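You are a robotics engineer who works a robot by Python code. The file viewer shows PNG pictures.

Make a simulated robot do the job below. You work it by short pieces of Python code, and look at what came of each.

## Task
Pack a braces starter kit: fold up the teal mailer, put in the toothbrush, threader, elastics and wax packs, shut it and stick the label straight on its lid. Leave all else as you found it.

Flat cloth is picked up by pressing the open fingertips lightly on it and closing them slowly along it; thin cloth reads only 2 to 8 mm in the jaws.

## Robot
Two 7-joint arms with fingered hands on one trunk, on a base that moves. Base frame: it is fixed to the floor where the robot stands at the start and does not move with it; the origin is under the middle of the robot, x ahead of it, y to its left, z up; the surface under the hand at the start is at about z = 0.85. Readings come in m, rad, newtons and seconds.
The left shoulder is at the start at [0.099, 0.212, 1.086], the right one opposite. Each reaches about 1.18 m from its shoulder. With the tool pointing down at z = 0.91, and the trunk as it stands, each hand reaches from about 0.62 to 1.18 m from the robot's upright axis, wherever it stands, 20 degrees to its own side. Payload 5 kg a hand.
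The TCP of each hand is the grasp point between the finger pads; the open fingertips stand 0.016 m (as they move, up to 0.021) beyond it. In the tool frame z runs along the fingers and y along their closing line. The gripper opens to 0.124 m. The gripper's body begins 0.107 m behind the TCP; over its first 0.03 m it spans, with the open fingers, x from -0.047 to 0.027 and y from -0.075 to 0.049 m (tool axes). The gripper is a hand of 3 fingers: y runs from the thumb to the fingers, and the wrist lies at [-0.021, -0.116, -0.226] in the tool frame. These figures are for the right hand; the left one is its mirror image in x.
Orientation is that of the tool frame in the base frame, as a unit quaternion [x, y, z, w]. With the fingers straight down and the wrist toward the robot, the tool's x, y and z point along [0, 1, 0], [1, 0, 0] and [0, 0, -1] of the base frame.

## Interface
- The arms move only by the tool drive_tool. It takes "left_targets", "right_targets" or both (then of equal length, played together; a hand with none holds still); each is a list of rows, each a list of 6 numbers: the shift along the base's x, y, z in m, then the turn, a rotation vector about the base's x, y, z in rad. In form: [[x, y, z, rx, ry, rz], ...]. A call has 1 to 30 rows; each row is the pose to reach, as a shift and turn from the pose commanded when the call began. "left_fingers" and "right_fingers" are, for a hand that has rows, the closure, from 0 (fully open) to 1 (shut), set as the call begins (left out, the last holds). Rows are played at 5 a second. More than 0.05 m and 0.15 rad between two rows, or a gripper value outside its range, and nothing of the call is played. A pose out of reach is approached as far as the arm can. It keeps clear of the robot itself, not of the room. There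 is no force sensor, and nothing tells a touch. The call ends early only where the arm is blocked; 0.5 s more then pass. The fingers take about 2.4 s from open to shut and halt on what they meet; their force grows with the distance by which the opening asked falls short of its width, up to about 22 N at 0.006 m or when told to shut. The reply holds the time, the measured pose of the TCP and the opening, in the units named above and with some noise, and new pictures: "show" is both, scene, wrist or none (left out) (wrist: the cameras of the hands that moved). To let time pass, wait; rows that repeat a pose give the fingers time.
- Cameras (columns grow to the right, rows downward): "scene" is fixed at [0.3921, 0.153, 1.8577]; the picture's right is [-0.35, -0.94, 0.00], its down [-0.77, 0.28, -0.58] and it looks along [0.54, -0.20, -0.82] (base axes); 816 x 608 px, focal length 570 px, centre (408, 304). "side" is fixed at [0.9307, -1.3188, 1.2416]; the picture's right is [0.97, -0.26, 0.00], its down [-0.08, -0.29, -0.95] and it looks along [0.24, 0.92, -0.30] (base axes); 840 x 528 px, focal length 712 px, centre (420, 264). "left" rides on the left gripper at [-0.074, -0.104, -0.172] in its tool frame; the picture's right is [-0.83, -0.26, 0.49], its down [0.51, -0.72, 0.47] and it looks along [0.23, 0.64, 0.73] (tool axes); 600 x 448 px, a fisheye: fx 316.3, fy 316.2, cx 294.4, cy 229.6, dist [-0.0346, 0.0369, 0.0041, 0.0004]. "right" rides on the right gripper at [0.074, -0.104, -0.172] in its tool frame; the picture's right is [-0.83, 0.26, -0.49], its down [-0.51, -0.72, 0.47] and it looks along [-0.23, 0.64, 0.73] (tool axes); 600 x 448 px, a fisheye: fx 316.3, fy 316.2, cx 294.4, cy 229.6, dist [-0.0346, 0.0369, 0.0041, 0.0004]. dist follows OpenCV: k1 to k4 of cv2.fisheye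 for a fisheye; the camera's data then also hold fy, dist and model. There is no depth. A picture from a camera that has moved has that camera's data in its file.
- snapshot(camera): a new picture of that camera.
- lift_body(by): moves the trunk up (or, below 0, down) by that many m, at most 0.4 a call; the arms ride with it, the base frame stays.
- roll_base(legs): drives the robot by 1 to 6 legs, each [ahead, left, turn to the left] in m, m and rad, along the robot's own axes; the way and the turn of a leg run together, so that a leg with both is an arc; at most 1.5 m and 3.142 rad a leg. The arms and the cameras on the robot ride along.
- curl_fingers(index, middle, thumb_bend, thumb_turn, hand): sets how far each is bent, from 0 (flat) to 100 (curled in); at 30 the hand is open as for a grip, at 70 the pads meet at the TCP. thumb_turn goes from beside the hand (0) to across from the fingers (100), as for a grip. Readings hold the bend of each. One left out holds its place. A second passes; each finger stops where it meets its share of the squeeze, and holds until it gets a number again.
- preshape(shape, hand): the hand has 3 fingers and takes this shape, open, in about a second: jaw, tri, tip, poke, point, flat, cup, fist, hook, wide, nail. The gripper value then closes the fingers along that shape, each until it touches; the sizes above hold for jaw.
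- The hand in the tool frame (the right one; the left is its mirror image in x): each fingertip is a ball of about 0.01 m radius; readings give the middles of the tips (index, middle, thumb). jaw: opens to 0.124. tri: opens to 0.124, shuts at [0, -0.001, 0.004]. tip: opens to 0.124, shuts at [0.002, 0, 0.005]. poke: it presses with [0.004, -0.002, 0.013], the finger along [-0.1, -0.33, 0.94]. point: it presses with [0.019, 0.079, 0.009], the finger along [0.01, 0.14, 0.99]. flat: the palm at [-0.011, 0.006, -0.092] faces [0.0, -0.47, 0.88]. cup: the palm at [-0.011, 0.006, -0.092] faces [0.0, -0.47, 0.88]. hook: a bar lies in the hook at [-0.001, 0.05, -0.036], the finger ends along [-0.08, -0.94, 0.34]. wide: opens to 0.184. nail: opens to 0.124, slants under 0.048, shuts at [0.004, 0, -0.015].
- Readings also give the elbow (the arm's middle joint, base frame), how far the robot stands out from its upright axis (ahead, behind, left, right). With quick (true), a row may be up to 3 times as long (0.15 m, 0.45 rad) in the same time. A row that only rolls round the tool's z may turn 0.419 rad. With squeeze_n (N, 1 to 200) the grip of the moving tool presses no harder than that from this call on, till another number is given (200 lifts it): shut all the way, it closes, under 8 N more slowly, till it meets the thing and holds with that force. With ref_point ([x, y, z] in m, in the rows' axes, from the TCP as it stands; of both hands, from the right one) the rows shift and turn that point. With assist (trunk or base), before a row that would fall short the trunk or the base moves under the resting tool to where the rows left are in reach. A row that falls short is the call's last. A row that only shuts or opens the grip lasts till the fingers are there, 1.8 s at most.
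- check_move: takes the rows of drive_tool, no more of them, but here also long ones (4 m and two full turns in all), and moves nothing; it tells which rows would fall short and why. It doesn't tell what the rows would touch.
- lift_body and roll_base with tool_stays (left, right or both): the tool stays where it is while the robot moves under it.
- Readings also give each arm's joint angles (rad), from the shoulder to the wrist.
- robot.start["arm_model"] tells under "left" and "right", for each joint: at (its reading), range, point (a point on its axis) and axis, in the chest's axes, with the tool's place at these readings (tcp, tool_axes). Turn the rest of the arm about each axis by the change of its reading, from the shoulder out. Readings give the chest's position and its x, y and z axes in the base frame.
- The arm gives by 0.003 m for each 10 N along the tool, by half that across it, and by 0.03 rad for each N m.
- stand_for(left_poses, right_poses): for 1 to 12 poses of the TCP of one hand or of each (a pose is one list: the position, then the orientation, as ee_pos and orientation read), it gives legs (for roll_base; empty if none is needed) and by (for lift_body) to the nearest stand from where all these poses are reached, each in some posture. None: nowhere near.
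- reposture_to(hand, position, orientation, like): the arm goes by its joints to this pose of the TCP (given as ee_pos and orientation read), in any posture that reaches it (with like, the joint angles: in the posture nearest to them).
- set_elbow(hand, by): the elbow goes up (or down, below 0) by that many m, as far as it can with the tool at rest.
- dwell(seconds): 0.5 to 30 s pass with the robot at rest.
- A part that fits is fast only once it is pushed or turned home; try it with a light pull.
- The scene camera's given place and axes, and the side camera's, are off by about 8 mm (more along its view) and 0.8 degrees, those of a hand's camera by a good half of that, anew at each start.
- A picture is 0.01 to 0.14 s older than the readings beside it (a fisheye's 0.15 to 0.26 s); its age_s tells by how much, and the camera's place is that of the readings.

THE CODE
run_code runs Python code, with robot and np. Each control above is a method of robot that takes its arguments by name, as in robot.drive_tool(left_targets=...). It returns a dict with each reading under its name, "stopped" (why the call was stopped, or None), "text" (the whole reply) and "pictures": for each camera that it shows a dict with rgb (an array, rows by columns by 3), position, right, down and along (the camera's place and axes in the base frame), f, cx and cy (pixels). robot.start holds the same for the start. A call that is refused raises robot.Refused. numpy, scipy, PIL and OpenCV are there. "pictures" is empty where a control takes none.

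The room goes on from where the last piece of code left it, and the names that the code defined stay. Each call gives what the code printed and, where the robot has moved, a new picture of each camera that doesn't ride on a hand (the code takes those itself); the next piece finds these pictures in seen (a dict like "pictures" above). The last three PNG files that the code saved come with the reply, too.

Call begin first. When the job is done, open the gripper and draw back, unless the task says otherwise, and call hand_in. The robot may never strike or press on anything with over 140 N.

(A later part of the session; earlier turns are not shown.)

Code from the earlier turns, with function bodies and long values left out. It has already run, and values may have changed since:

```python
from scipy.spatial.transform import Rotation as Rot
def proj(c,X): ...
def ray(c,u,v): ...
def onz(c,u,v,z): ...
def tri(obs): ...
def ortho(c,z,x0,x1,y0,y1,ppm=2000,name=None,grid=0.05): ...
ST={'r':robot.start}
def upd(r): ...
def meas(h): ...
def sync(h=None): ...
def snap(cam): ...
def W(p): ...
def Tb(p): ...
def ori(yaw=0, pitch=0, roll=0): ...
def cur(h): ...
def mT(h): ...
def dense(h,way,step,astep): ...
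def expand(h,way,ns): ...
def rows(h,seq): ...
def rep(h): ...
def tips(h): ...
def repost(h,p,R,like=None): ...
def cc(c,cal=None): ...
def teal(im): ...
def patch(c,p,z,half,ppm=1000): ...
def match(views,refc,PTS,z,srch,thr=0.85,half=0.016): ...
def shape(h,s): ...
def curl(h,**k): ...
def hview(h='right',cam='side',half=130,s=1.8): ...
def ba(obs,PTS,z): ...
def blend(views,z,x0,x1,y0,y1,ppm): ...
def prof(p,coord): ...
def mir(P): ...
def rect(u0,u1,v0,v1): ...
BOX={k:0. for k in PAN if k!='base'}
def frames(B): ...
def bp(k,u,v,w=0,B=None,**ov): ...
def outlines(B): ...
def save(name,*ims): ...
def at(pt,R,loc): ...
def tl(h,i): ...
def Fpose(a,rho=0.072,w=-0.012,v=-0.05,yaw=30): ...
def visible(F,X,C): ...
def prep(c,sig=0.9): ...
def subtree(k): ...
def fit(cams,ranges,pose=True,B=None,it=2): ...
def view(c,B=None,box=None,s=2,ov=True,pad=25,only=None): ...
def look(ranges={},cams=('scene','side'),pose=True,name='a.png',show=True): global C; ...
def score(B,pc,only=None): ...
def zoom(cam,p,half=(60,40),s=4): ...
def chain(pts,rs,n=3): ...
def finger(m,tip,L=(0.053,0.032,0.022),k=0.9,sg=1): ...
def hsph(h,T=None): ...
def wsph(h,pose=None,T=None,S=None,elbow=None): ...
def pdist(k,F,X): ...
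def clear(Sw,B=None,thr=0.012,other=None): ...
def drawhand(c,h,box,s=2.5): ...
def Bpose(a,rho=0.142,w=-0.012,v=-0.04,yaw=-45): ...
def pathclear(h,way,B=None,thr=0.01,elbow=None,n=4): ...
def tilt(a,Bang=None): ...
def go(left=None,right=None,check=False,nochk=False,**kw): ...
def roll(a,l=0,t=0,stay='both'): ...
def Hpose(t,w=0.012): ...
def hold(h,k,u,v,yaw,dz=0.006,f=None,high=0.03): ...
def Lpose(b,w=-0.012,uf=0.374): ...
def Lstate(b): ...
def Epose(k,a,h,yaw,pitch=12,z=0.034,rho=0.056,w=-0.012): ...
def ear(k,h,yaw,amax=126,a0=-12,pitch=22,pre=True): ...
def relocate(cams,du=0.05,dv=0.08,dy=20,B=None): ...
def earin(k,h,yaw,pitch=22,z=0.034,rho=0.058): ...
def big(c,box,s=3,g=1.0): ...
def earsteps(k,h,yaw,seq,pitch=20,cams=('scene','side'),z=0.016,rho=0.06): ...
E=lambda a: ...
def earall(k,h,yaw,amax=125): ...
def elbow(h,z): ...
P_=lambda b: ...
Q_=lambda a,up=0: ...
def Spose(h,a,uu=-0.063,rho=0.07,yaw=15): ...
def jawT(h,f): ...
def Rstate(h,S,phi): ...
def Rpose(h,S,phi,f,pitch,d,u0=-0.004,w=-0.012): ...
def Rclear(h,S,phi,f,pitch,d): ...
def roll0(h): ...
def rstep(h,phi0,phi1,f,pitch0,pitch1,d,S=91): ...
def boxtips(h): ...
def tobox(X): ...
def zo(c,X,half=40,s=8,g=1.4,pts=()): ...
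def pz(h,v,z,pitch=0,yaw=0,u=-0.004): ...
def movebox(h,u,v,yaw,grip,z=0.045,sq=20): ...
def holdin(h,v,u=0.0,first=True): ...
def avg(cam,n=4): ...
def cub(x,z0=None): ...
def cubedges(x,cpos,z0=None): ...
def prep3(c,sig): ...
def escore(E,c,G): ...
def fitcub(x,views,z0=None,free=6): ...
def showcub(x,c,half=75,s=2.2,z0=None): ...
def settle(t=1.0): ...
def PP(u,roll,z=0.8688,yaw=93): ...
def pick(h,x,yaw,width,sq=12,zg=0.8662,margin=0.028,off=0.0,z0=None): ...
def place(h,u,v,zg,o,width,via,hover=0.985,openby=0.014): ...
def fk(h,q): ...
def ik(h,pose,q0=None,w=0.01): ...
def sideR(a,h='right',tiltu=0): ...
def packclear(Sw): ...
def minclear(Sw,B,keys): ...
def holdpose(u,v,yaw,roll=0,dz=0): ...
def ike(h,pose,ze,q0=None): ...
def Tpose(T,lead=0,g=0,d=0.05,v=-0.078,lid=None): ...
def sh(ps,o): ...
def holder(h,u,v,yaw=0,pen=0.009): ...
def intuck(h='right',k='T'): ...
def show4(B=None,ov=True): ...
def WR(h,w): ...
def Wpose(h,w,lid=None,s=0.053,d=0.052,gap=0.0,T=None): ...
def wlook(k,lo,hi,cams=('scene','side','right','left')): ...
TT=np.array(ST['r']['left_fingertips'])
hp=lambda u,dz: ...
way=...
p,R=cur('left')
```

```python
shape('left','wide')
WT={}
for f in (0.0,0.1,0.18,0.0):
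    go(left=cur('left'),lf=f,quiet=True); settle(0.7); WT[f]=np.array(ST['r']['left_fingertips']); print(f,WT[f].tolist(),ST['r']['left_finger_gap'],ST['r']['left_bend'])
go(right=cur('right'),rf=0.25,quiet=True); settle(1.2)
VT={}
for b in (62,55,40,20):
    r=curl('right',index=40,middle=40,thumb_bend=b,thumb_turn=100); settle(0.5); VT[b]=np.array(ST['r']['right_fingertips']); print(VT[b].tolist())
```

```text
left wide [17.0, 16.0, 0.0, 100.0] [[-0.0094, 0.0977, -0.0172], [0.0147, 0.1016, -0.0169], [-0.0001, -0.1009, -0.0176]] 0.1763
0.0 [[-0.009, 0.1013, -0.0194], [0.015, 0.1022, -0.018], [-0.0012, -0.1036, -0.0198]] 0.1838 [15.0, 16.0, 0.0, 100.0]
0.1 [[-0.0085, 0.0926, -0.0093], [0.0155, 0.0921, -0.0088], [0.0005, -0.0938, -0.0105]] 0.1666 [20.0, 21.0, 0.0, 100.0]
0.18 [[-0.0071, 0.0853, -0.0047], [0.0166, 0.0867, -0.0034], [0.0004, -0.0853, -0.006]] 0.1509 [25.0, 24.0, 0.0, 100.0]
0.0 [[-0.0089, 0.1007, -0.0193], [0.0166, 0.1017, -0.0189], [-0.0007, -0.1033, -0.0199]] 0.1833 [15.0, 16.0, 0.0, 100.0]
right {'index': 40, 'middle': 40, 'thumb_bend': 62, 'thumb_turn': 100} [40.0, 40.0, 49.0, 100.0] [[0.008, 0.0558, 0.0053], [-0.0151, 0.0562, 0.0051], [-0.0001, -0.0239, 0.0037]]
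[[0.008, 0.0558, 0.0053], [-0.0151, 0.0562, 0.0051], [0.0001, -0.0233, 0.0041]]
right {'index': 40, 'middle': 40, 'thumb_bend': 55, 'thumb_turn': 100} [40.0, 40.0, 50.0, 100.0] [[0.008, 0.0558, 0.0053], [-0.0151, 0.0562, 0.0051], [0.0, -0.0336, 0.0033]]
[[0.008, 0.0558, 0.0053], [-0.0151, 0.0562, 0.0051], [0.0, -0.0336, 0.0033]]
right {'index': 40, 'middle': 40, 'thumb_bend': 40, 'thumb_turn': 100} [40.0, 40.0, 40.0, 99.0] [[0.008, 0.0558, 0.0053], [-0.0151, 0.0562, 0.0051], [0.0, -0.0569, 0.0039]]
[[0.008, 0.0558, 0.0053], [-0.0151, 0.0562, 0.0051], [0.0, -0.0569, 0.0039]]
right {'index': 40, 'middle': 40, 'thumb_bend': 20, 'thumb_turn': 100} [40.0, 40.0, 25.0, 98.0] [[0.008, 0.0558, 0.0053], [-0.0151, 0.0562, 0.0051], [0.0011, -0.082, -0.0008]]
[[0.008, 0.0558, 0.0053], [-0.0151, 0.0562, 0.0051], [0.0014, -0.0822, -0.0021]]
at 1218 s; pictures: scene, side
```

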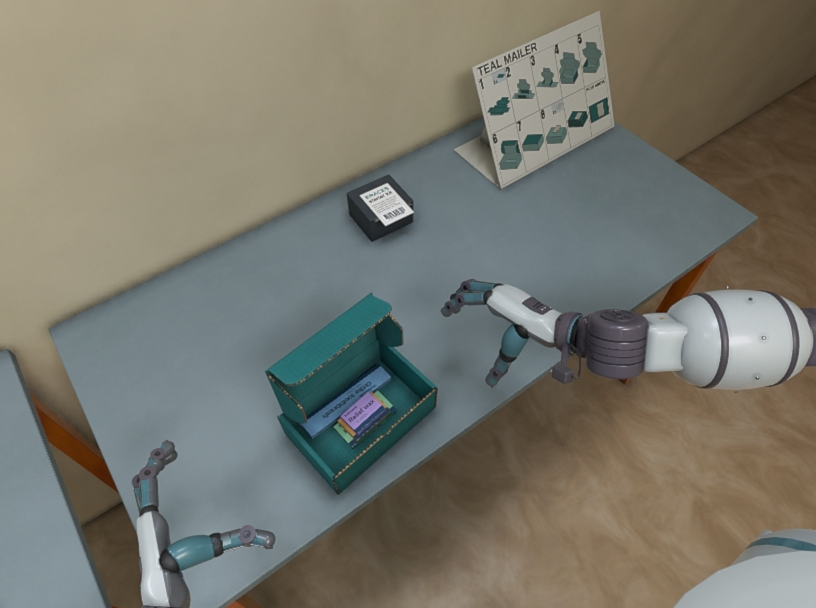

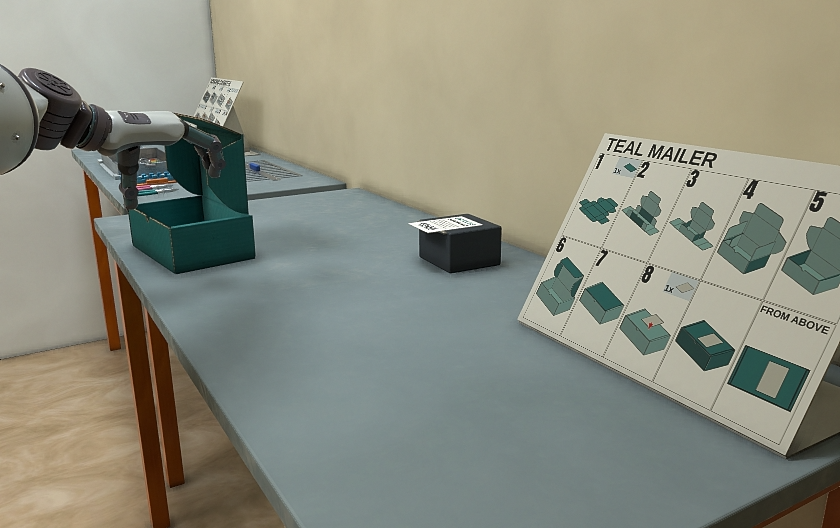

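```python
def rimpose(T,dz=0.0,roll_=38,ui=0.005,v=0.1185):
    # left index and thumb tips on the left wall's rim
    R0=ori(0,0,0); d=R0.apply(T[0]-T[2]); Q,_=Rot.align_vectors([[1,0,0]],[d/np.linalg.norm(d)])
    R=Rot.from_euler('z',BOX['yaw'],degrees=True)*Rot.from_euler('x',-roll_,degrees=True)*Q*R0
    return at(bp('base',ui,v,0.0831+0.001+0.0108+dz),R,T[0])
FH=0.62; TH_=jawT('left',FH)
LS=hsph('left',TH_); ph=rimpose(TH_); Lw=wsph('left',ph,S=LS,elbow=np.array([-0.45,0.62,1.2])); print(ph[0],tobox(ph[0]+ph[1].apply(TH_)).round(4))
VV=0.0
def Vpose(th,pitch,a,T=None,gap=0.0,yaw=0):
    T=VT[20] if T is None else T
    return at(bp('lid',0.3088-a,VV,-0.0115-gap,lid=th),ori(BOX['yaw']+yaw,pitch,0),(T[0]+T[1])/2)
def Vcontact(th,Tk,a,T):
    # pitch at which the thumb tip lies on the tuck's outer face
    best=None
    for p in np.arange(-30,45,0.25):
        ps=Vpose(th,p,a,T); Rk,tk=frames({**BOX,'lid':th,'T':Tk})['T']; q=(ps[0]+ps[1].apply(T[2])-tk)@Rk
        e=abs(q[2]+0.0115)
        if q[0]>0.3088 and(best is None or e<best[0]): best=(e,p,q[0]-0.3088)
    return best[1:]
for th,p,a,b in ((3,0,0.035,20),(15,-2,0.035,20),(30,-6,0.033,20),(42,-10,0.03,20),(50,-10,0.03,20),(50,-10,0.03,40),(50,-10,0.03,55),(50,-10,0.03,62)):
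    ps=Vpose(th,p,a); B={**BOX,'lid':th}
    print(th,b,ps[0].round(3),clear(wsph('right',ps,T=VT[b],elbow=np.array([-0.45,-0.55,1.2])),B,0.025,other=Lw),'|',clear(Lw,B,0.008))
for th,Tk,a in ((50,66,0.034),(52,80,0.04),(54,95,0.045),(56,104,0.048),(62,104,0.048),(67,102,0.048)):
    p,d=Vcontact(th,Tk,a,VT[62]); ps=Vpose(th,p,a); B={**BOX,'lid':th,'T':Tk}
    print(th,Tk,'pitch',p,'d',round(d,4),ps[0].round(3),'tip',tobox(bp('T',0.386,0,B=B)).round(4),clear(wsph('right',ps,T=VT[62],elbow=np.array([-0.45,-0.55,1.2])),B,0.02,other=Lw),'|',clear(Lw,B,0.005))
print('front wall top inner',tobox(bp('F',-0.16,0,0.001)))
```

```text
[-0.0488  0.1207  0.9478] [[ 0.005   0.1185  0.0949]
 [ 0.0029  0.1374  0.0795]
 [-0.0628  0.1185  0.0949]]
3 20 [0.027 0.008 1.055] index-lid:0 middle-lid:0 index-T:14 middle-T:19 thumb-T:21 | index-SL:0 index-rL:0 thumb-SL:0 thumb-rL:0 index-iL:1 thumb-iL:1 thumb-eFL:4 middle-SL:5 middle-rL:6
15 20 [0.003 0.005 1.056] index-lid:0 middle-lid:0 index-T:22 middle-T:25 thumb-T:25 | index-SL:0 index-rL:0 thumb-SL:0 thumb-rL:0 index-iL:1 thumb-iL:1 thumb-eFL:4 middle-SL:5 middle-rL:6
30 20 [-0.026  0.001  1.054] index-lid:0 middle-lid:0 thumb-T:22 index-T:23 middle-T:24 | index-SL:0 index-rL:0 thumb-SL:0 thumb-rL:0 index-iL:1 thumb-iL:1 index-wL:3 thumb-eFL:4 middle-SL:5 middle-rL:6
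42 20 [-0.049 -0.001  1.048] index-lid:0 middle-lid:0 index-T:20 middle-T:21 | index-SL:0 index-rL:0 thumb-SL:0 thumb-rL:0 index-iL:1 thumb-iL:1 index-wL:2 thumb-eFL:4 middle-SL:5 middle-rL:6
50 20 [-0.062 -0.003  1.038] index-lid:0 middle-lid:0 index-T:20 middle-T:21 | index-SL:0 index-rL:0 thumb-SL:0 thumb-rL:0 index-iL:1 thumb-iL:1 index-wL:2 thumb-eFL:4 middle-SL:5 middle-rL:6
50 40 [-0.062 -0.003  1.038] index-lid:0 middle-lid:0 index-T:20 middle-T:21 | index-SL:0 index-rL:0 thumb-SL:0 thumb-rL:0 index-iL:1 thumb-iL:1 index-wL:2 thumb-eFL:4 middle-SL:5 middle-rL:6
50 55 [-0.062 -0.003  1.038] index-lid:0 middle-lid:0 thumb-T:17 index-T:20 middle-T:21 | index-SL:0 index-rL:0 thumb-SL:0 thumb-rL:0 index-iL:1 thumb-iL:1 index-wL:2 thumb-eFL:4 middle-SL:5 middle-rL:6
50 62 [-0.062 -0.003  1.038] index-lid:0 middle-lid:0 thumb-T:10 index-T:20 middle-T:21 | index-SL:0 index-rL:0 thumb-SL:0 thumb-rL:0 index-iL:1 thumb-iL:1 index-wL:2 thumb-eFL:4 middle-SL:5 middle-rL:6
50 66 pitch -3.75 d 0.0453 [-0.06  -0.003  1.029] tip [-0.1019  0.      0.1514] index-lid:0 middle-lid:0 thumb-T:0 | index-SL:0 index-rL:0 thumb-SL:0 thumb-rL:0 index-iL:1 thumb-iL:1 index-wL:2 thumb-eFL:4
52 80 pitch 2.75 d 0.0442 [-0.059 -0.002  1.016] tip [-0.0939 -0.      0.1292] index-lid:0 middle-lid:0 thumb-T:0 | index-SL:0 index-rL:0 thumb-SL:0 thumb-rL:0 index-iL:1 index-wL:1 thumb-iL:1 thumb-eFL:4
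54 95 pitch 11.5 d 0.0473 [-0.057 -0.002  1.002] tip [-0.0801  0.      0.1101] index-lid:0 middle-lid:0 thumb-T:0 | index-SL:0 index-rL:0 thumb-SL:0 thumb-rL:0 index-iL:1 index-wL:1 thumb-iL:1 thumb-eFL:4
56 104 pitch 18.75 d 0.0514 [-0.056 -0.002  0.991] tip [-0.0701  0.      0.0991] index-lid:0 middle-lid:0 thumb-T:0 | index-SL:0 index-rL:0 thumb-SL:0 thumb-rL:0 index-iL:1 index-wL:1 thumb-iL:1 thumb-eFL:4
62 104 pitch 24.75 d 0.0514 [-0.061 -0.003  0.977] tip [-0.071   0.      0.0833] index-lid:0 middle-lid:0 thumb-T:0 thumb-F:17 | index-SL:0 index-rL:0 index-wL:0 thumb-SL:0 thumb-rL:0 index-iL:1 thumb-iL:1 thumb-T:4 thumb-eFL:4 thumb-wL:5
67 102 pitch 27.75 d 0.0497 [-0.065 -0.003  0.967] tip [-0.0731 -0.      0.0708] index-lid:0 middle-lid:0 thumb-T:0 thumb-F:5 | index-SL:0 index-rL:0 index-wL:0 thumb-SL:0 thumb-rL:0 index-iL:1 thumb-iL:1 thumb-T:4 thumb-eFL:4 thumb-wL:4
front wall top inner [-0.0785  0.      0.0834]
at 1218 s; pictures: none, as the robot has not moved
```

```python
shape('left','jaw'); go(left=cur('left'),lf=FH,quiet=True); settle(1.5)
TH_=np.array(ST['r']['left_fingertips']); print(TH_)
ph=rimpose(TH_,ui=0.008,v=0.119)
go(left=([-0.03,0.36,1.16],None))
q,e=ike('left',(np.array([-0.03,0.36,1.16]),ph[1]),1.2,[1.5,1.3,-0.9,2.0,1.8,-1.0,0.5]); print(q,e)
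repost('left',np.array([-0.03,0.36,1.16]),ph[1],like=q)
way=[(ph[0]+[0,0.08,0.09],ph[1]),(ph[0]+[0,0.012,0.03],ph[1]),(ph[0]+[0,0,0.008],ph[1])]
pathclear('left',way,thr=0.005)
go(left=way[:1]); go(left=way[1:],step=0.01); settle(0.6); print(Tb(ST['r']['left_elbow']))
look(cams=('scene','side','left','right'),show=False); boxtips('left')
save('a.png',zo(C['scene'],ph[0],50,5,1.2),C['left']['rgb'])
```

```text
left jaw [29.0, 28.0, 29.0, 97.0] [[-0.0089, 0.0729, 0.0039], [0.0166, 0.0761, 0.0033], [-0.001, -0.0742, 0.0018]] 0.1239
[[-0.008   0.0324  0.005 ]
 [ 0.0147  0.0327  0.0053]
 [ 0.0009 -0.0343  0.0025]]
left at [-0.0276  0.3616  1.1602] err mm [2.4 1.6 0.2] rot err deg [-0.1 -0.3 -0.1] J [-1.18  1.56  1.44  2.07 -0.12  0.14  3.03]
[ 1.1886  1.3678 -0.496   2.0859  1.4132 -1.0369  1.1536] 9.27657165623566e-06
left at [-0.03    0.3598  1.1603] err mm [-0.  -0.2  0.3] rot err deg [-0.2 -0.1  0. ] J [ 1.15  1.35 -0.45  2.09  1.41 -1.05  1.15]
left at [-0.0472  0.203   1.0363] err mm [-1.8  2.4 -1.3] rot err deg [-0.2 -0.   0.1] J [ 1.1   1.08 -0.63  2.26  0.91 -1.12  1.49]
left at [-0.0448  0.12    0.9567] err mm [ 0.6 -0.6  1.1] rot err deg [-0.2 -0.1  0. ] J [ 1.04  0.89 -0.77  2.24  0.64 -1.15  1.57]
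[-0.4256  0.5982  1.0128]
{'F': 88.0, 'B': 88.0, 'lid': 3.0, 'T': 65.0, 'eFL': 90.0, 'eBL': 90.0, 'wL': 95.0, 'SL': 90.0, 'rL': 90.0, 'iL': 90.0, 'eFR': 90.0, 'eBR': 90.0, 'wR': 88.0, 'SR': 90.0, 'rR': 90.0, 'iR': 90.0, 'u': -0.0064, 'v': 0.0005, 'yaw': 6.9}
err [ 0.3 -0.6  0.7] [[0.0093, 0.118, 0.1036], [0.0067, 0.1355, 0.0894], [-0.058, 0.1183, 0.1036]] 0.0462
scene crop origin (np.int64(261), np.int64(406)) scale 5
at 1241 s; pictures: scene, side, a.png
```

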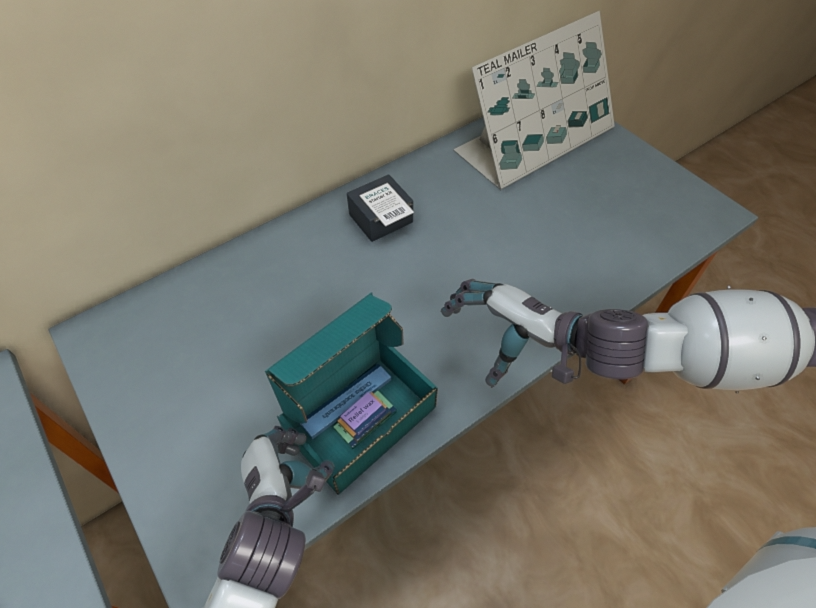

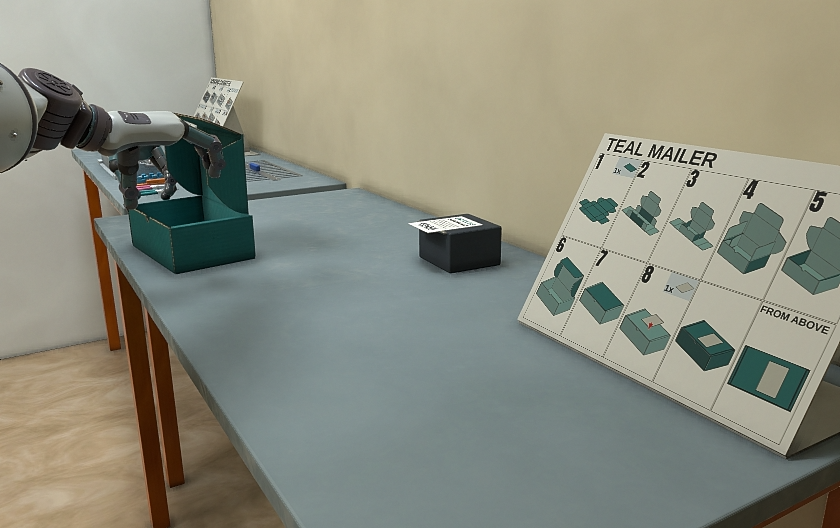

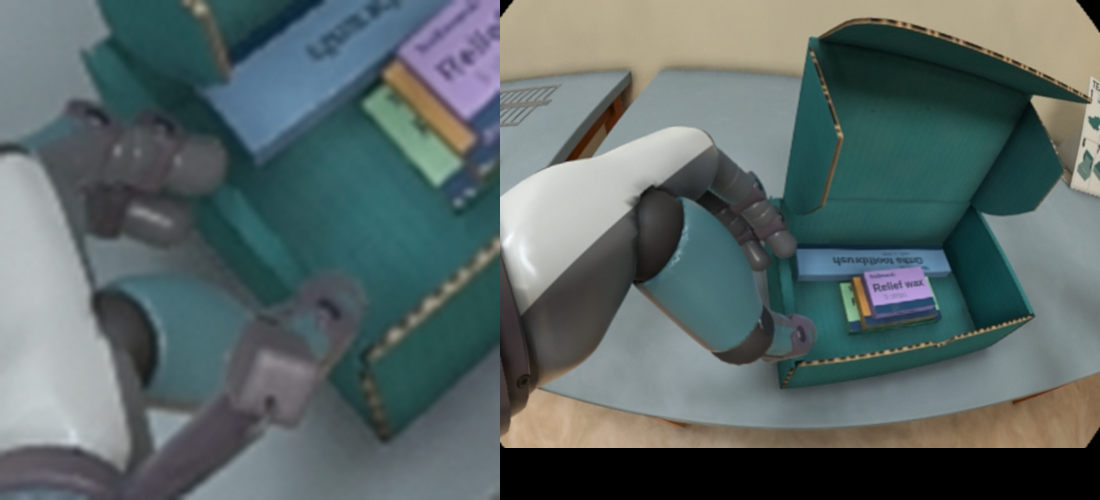

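```python
elbow('left',1.1)
ph=rimpose(TH_,ui=0.008,v=0.1188)
go(left=[(ph[0]+[0,0,0.003],ph[1])],step=0.003,quiet=True); settle(0.5); boxtips('left')
go(left=[(ph[0]+[0,0,-0.007],ph[1])],step=0.003,quiet=True); settle(0.6); boxtips('left'); print(ST['r']['left_bend'])
look({'SL':(85,95)},cams=('scene','side','left','right'),show=False); BOX['SL']=90
p0=Vpose(3,0,0.035,gap=0.012,yaw=0)
way=[([-0.04,-0.22,1.19],ori(8,8,8)),(p0[0]+[-0.005,-0.1,0.115],p0[1]),(p0[0]+[0,0,0.095],p0[1]),p0]
pathclear('right',way,thr=0.012)
go(right=way+[Vpose(th,p,a) for th,p,a in ((3,0,0.035),(30,-6,0.033),(50,-10,0.03))]+[Vpose(62,24,0.048),Vpose(75,10,0.04),Vpose(93,0,0.04)],check=True)
```

```text
left elbow [-0.4019  0.6325  1.0972] [1.337, 1.011, -1.127, 2.236, 0.63, -1.019, 1.775]
err [-0.6 -0.8  1.6] [[0.0073, 0.1179, 0.0995], [0.0047, 0.1354, 0.0853], [-0.06, 0.1182, 0.0995]] 0.0462
err [-0.9 -0.2  9. ] [[0.0071, 0.1187, 0.0966], [0.0042, 0.1362, 0.0823], [-0.0605, 0.1157, 0.099]] 0.0489
[55.0, 55.0, 53.0, 100.0]
{'F': 88.0, 'B': 88.0, 'lid': 3.0, 'T': 65.0, 'eFL': 90.0, 'eBL': 90.0, 'wL': 95.0, 'SL': 90.0, 'rL': 90.0, 'iL': 90.0, 'eFR': 90.0, 'eBR': 90.0, 'wR': 88.0, 'SR': 90.0, 'rR': 90.0, 'iR': 90.0, 'u': -0.0063, 'v': -0.0012, 'yaw': 6.7}
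3 3 index-lid:12
every row is in reach
right fingertips at the last pose, as now bent (base frame): [[0.795, 0.09, 0.945], [0.804, 0.069, 0.945], [0.671, 0.028, 0.952]]
at 1245 s; pictures: scene, side
```

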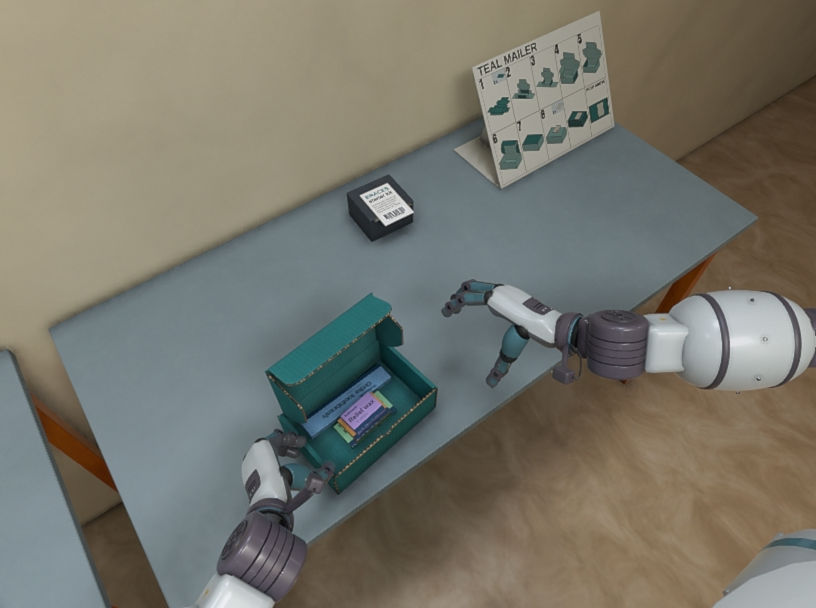

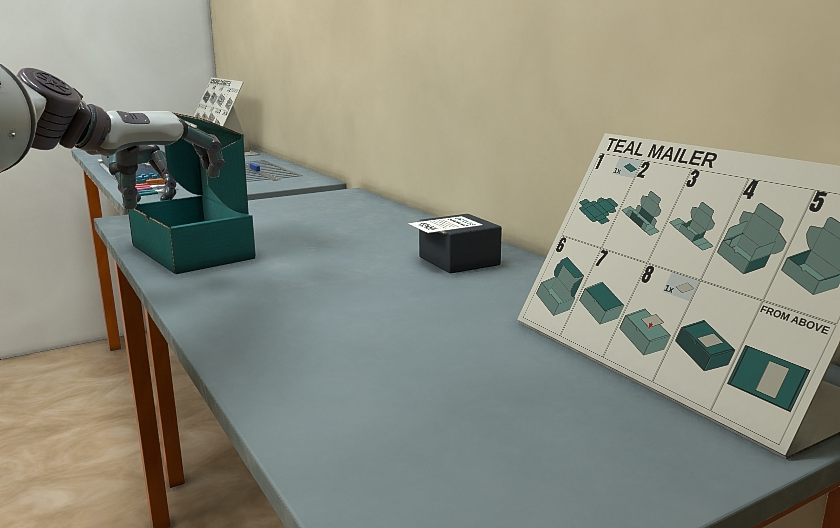

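```python
go(right=way[:3],step=0.025); go(right=way[3],step=0.012); settle(0.5); print(Tb(ST['r']['right_elbow']),clear(wsph('right'),thr=0.03,other=wsph('left')))
look(cams=('scene','side','left','right'),show=False); show4(); boxtips('left')
save('c.png',big(C['left'],(200,160,380,400),4,1.3),big(C['side'],(110,150,220,250),8,1.3))
```

```text
right at [0.0378 0.0086 1.148 ] err mm [-0.2  1.1 -1.7] rot err deg [ 0.2 -0.   0.3] J [ 1.88  0.57 -1.16  1.89  0.99 -1.62  1.04]
right at [0.0374 0.0085 1.0548] err mm [-0.5  1.   0.1] rot err deg [0.1 0.1 0.3] J [ 1.77  0.6  -1.23  1.92  0.87 -1.52  1.08]
[-0.2384 -0.4247  1.1726] index-lid:11 middle-lid:12 thumb-T:13 index-T:26 middle-T:29
{'F': 88.0, 'B': 88.0, 'lid': 3.0, 'T': 65.0, 'eFL': 90.0, 'eBL': 90.0, 'wL': 95.0, 'SL': 90.0, 'rL': 90.0, 'iL': 90.0, 'eFR': 90.0, 'eBR': 90.0, 'wR': 88.0, 'SR': 90.0, 'rR': 90.0, 'iR': 90.0, 'u': -0.0053, 'v': 0.0001, 'yaw': 6.7}
err [-1.2 -1.6  9.5] [[0.0055, 0.1173, 0.0983], [0.0023, 0.1352, 0.0827], [-0.0609, 0.1156, 0.0976]] 0.0473
at 1253 s; pictures: scene, side, a.png, b.png, c.png
```

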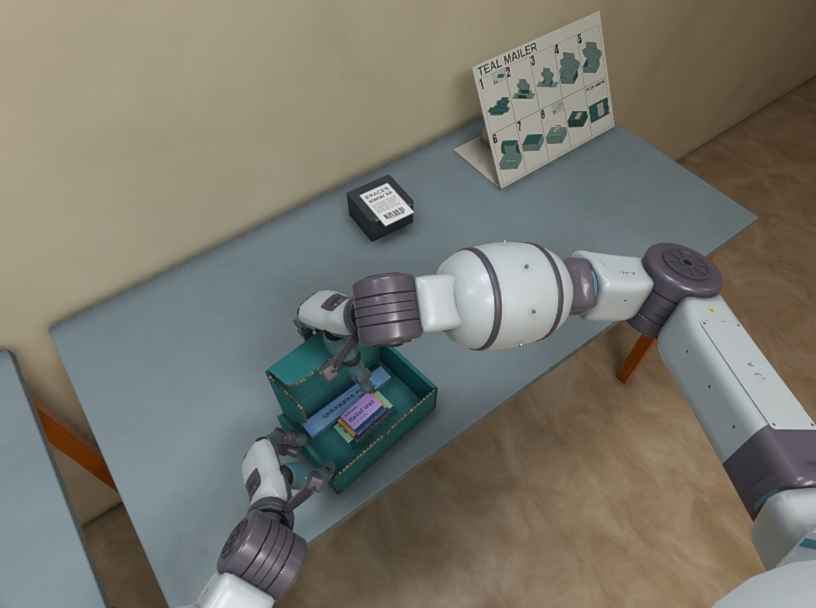

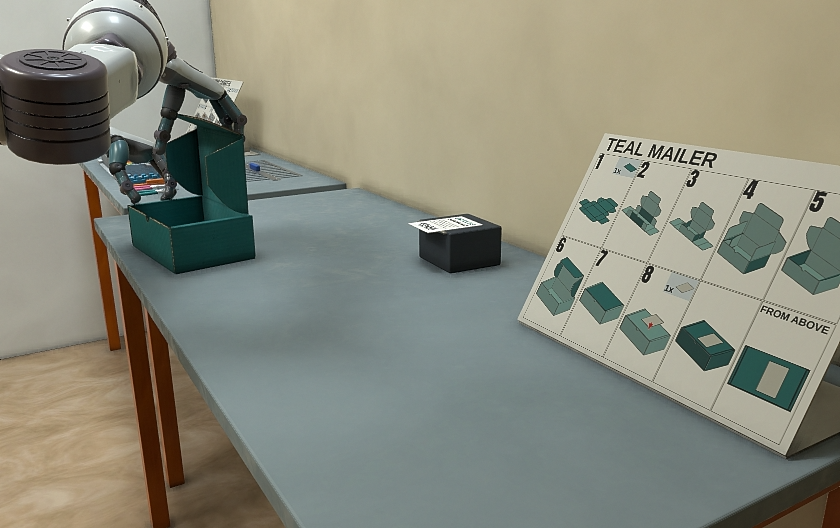

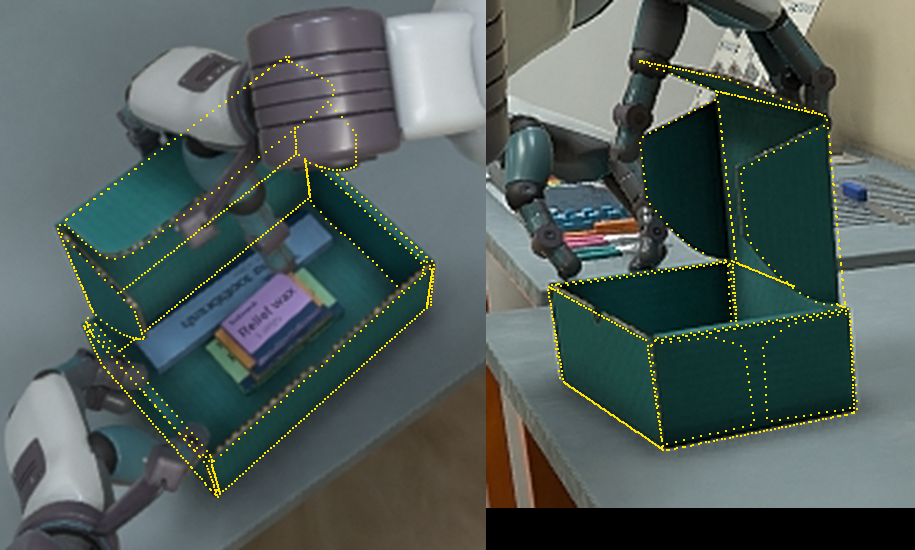

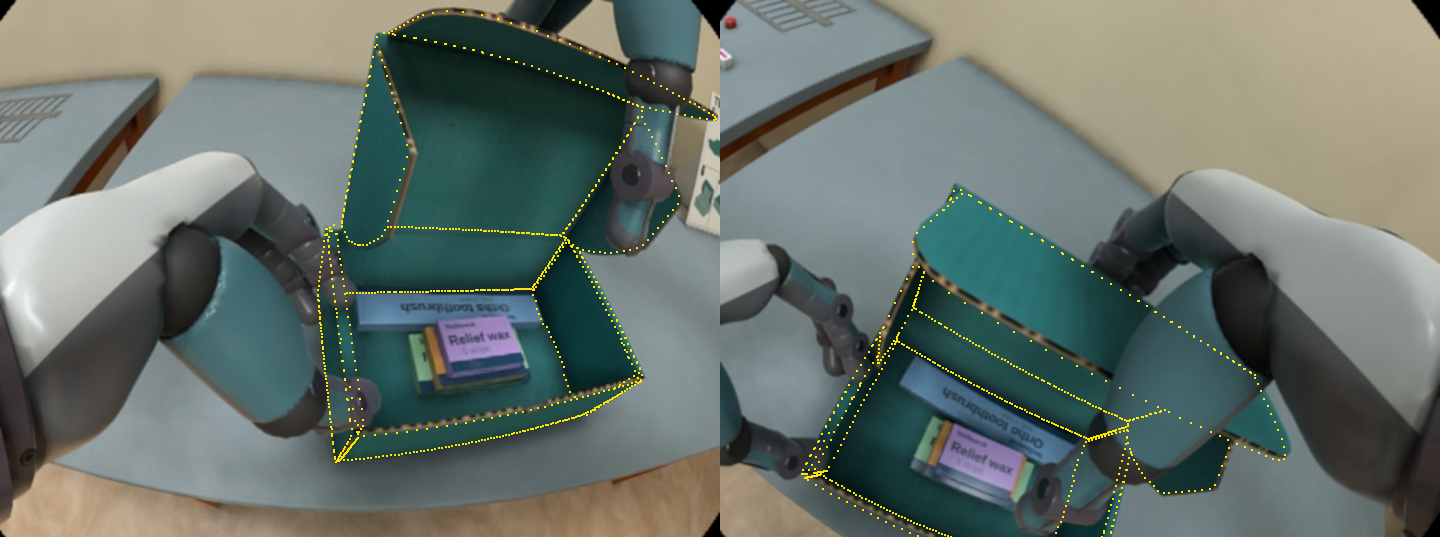

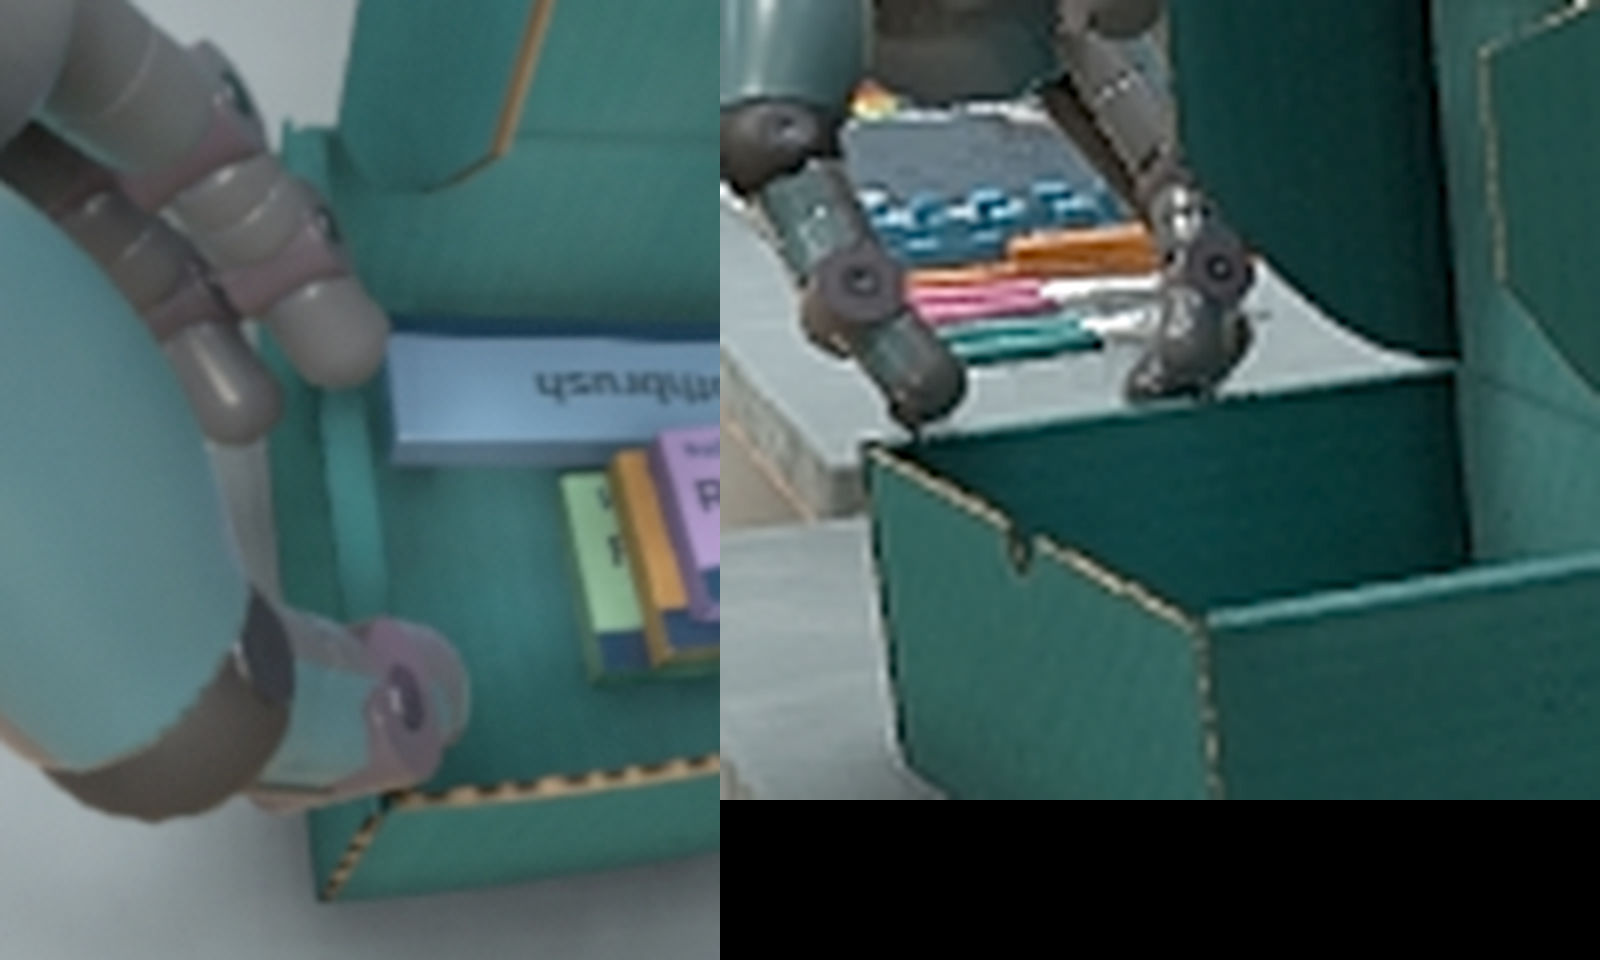

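```python
BOX.update(u=-0.0058,v=0.0,yaw=6.7)
ph=rimpose(TH_,ui=0.010,v=0.1203)
pi=ph[0]+ph[1].apply(TH_[0]); Q=Rot.from_euler('z',-4.2,degrees=True)
ph=at(pi,Q*ph[1],TH_[0])
p,R=cur('left')
go(left=[(p+[0,0,0.018],R),(ph[0]+[0,0,0.01],ph[1])],step=0.004,quiet=True); settle(0.6); boxtips('left')
go(left=[(ph[0]+[0,0,-0.006],ph[1])],step=0.003,quiet=True); settle(0.6)
look(cams=('scene','side','left','right'),show=False); boxtips('left')
save('c.png',big(C['left'],(200,160,380,400),4,1.3),big(C['side'],(110,150,220,250),8,1.3))
```

```text
err [ 0.2 -0.1 -1. ] [[0.0105, 0.1196, 0.1052], [0.0088, 0.1379, 0.0897], [-0.0563, 0.1231, 0.1033]] 0.0461
{'F': 88.0, 'B': 88.0, 'lid': 3.0, 'T': 65.0, 'eFL': 90.0, 'eBL': 90.0, 'wL': 95.0, 'SL': 90.0, 'rL': 90.0, 'iL': 90.0, 'eFR': 90.0, 'eBR': 90.0, 'wR': 88.0, 'SR': 90.0, 'rR': 90.0, 'iR': 90.0, 'u': -0.0052, 'v': 0.001, 'yaw': 6.6}
err [0.9 0.5 6.3] [[0.0109, 0.1187, 0.0955], [0.0087, 0.1373, 0.0812], [-0.0558, 0.1231, 0.0944]] 0.0457
at 1258 s; pictures: scene, side, c.png
```

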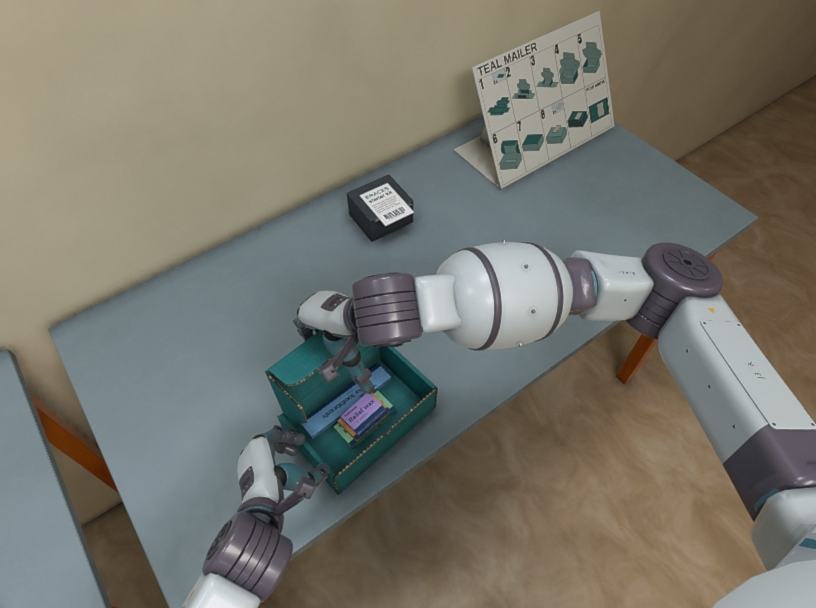

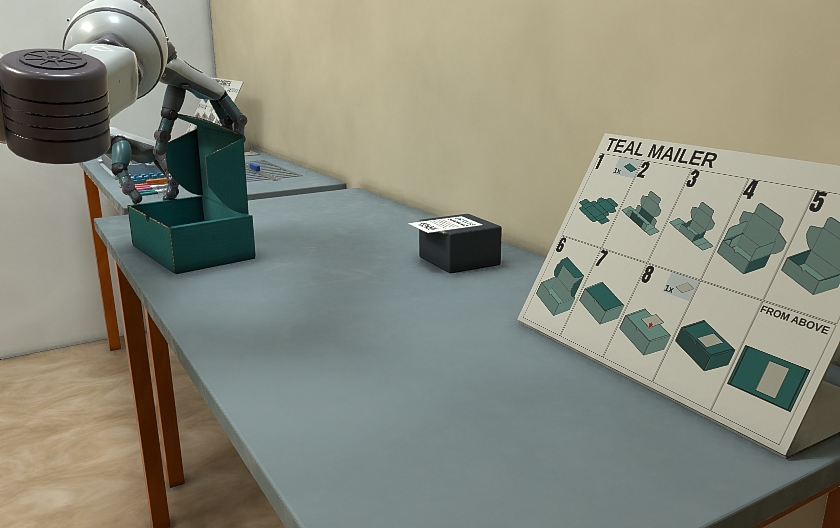

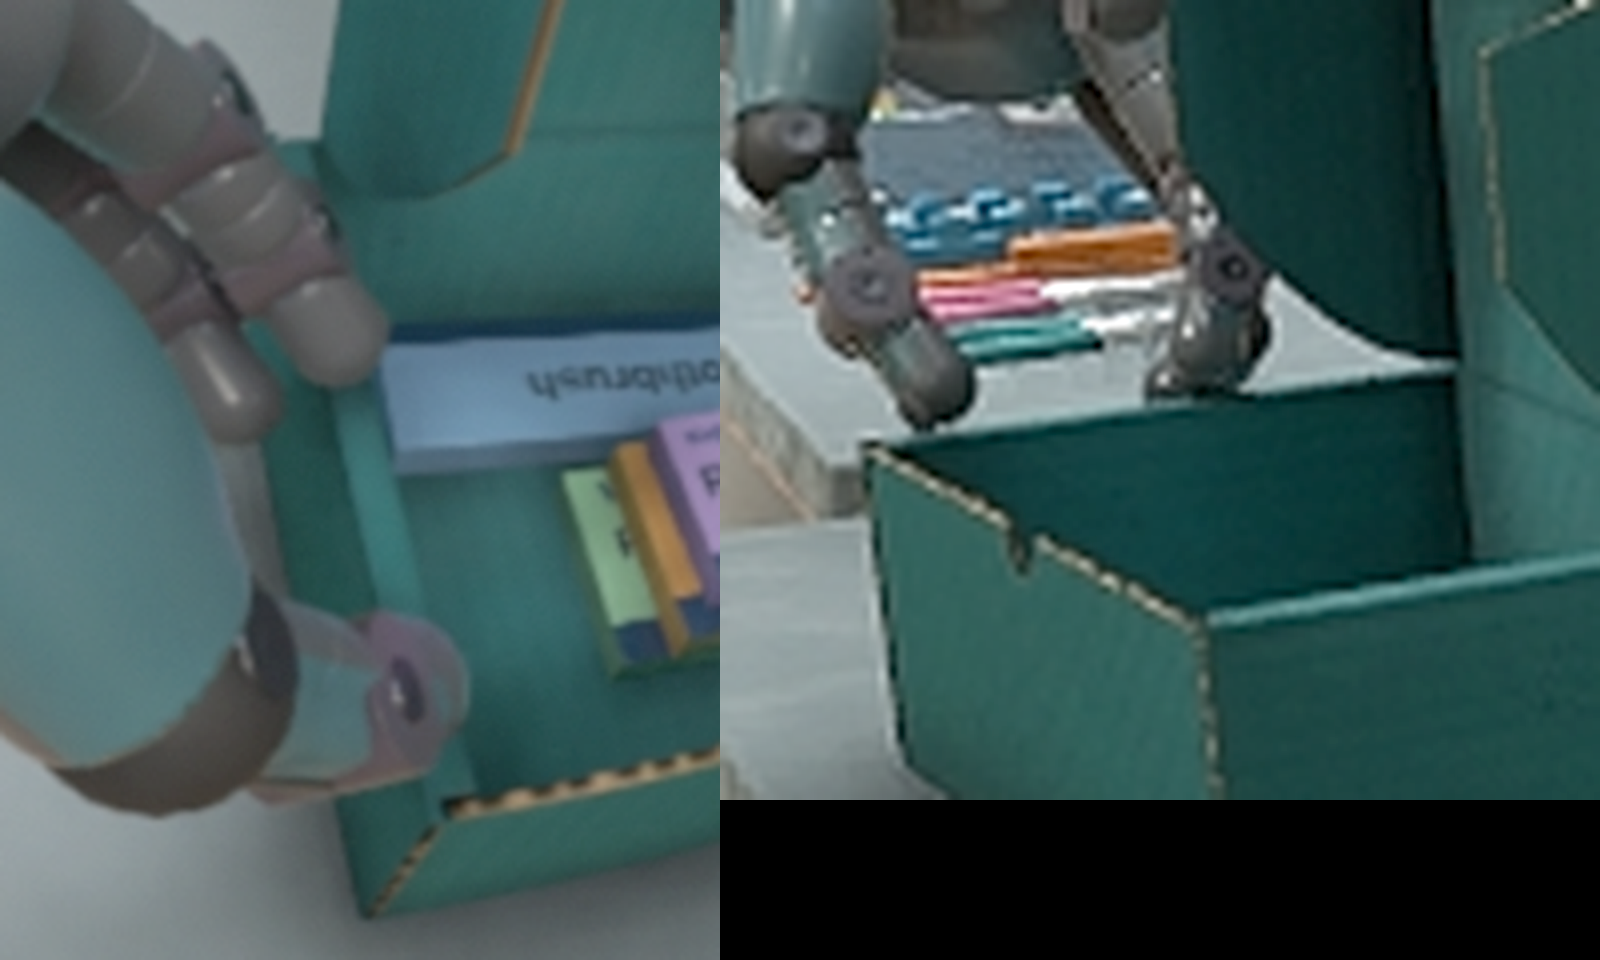

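```python
BOX.update(u=-0.0055,v=0.0006,yaw=6.65)
VT[20]=np.array(ST['r']['right_fingertips'])
def lidlook(lo,hi,T=None,cams=('scene','side','left','right')):
    r={'lid':(lo,hi)}
    if T: r['T']=T
    look(r,cams=cams,show=False); r={'B':(84,94),'lid':(BOX['lid']-5,BOX['lid']+5)}
    if T: r['T']=(BOX['T']-6,BOX['T']+6)
    fit(list(C.values()),r,True)
    R,t=frames(BOX)['lid']; print('right tips on lid',np.round((tips('right')-t)@R-[0.3088,0,0],4).tolist()); boxtips('left')
go(right=[Vpose(th,p,a) for th,p,a in ((3,0,0.035),(10,-1,0.035),(17,-2,0.035),(25,-4,0.034))],step=0.005,astep=0.04); settle(0.5)
lidlook(10,35); show4()
```

```text
right at [-0.0138  0.0034  1.0542] err mm [ 2.5  0.5 -0.4] rot err deg [-0.  -0.2 -0.2] J [ 1.75  0.63 -1.21  2.02  0.93 -1.61  1.13]
{'F': 88.0, 'B': 88.0, 'lid': 19.0, 'T': 65.0, 'eFL': 90.0, 'eBL': 90.0, 'wL': 95.0, 'SL': 90.0, 'rL': 90.0, 'iL': 90.0, 'eFR': 90.0, 'eBR': 90.0, 'wR': 88.0, 'SR': 90.0, 'rR': 90.0, 'iR': 90.0, 'u': -0.0149, 'v': -0.0139, 'yaw': 1.9}
{'F': 88.0, 'B': 91.0, 'lid': 15.0, 'T': 65.0, 'eFL': 90.0, 'eBL': 90.0, 'wL': 95.0, 'SL': 90.0, 'rL': 90.0, 'iL': 90.0, 'eFR': 90.0, 'eBR': 90.0, 'wR': 88.0, 'SR': 90.0, 'rR': 90.0, 'iR': 90.0, 'u': -0.014, 'v': -0.0138, 'yaw': 2.0}
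right tips on lid [[-0.0364, 0.0315, -0.0085], [-0.0374, 0.0055, -0.0136], [0.0164, 0.0122, 0.1148]]
err [-0.9  0.3 -0.1] [[0.0089, 0.1335, 0.0887], [0.005, 0.1519, 0.0745], [-0.0595, 0.1322, 0.0897]] 0.0474
at 1261 s; pictures: scene, side, a.png, b.png
```

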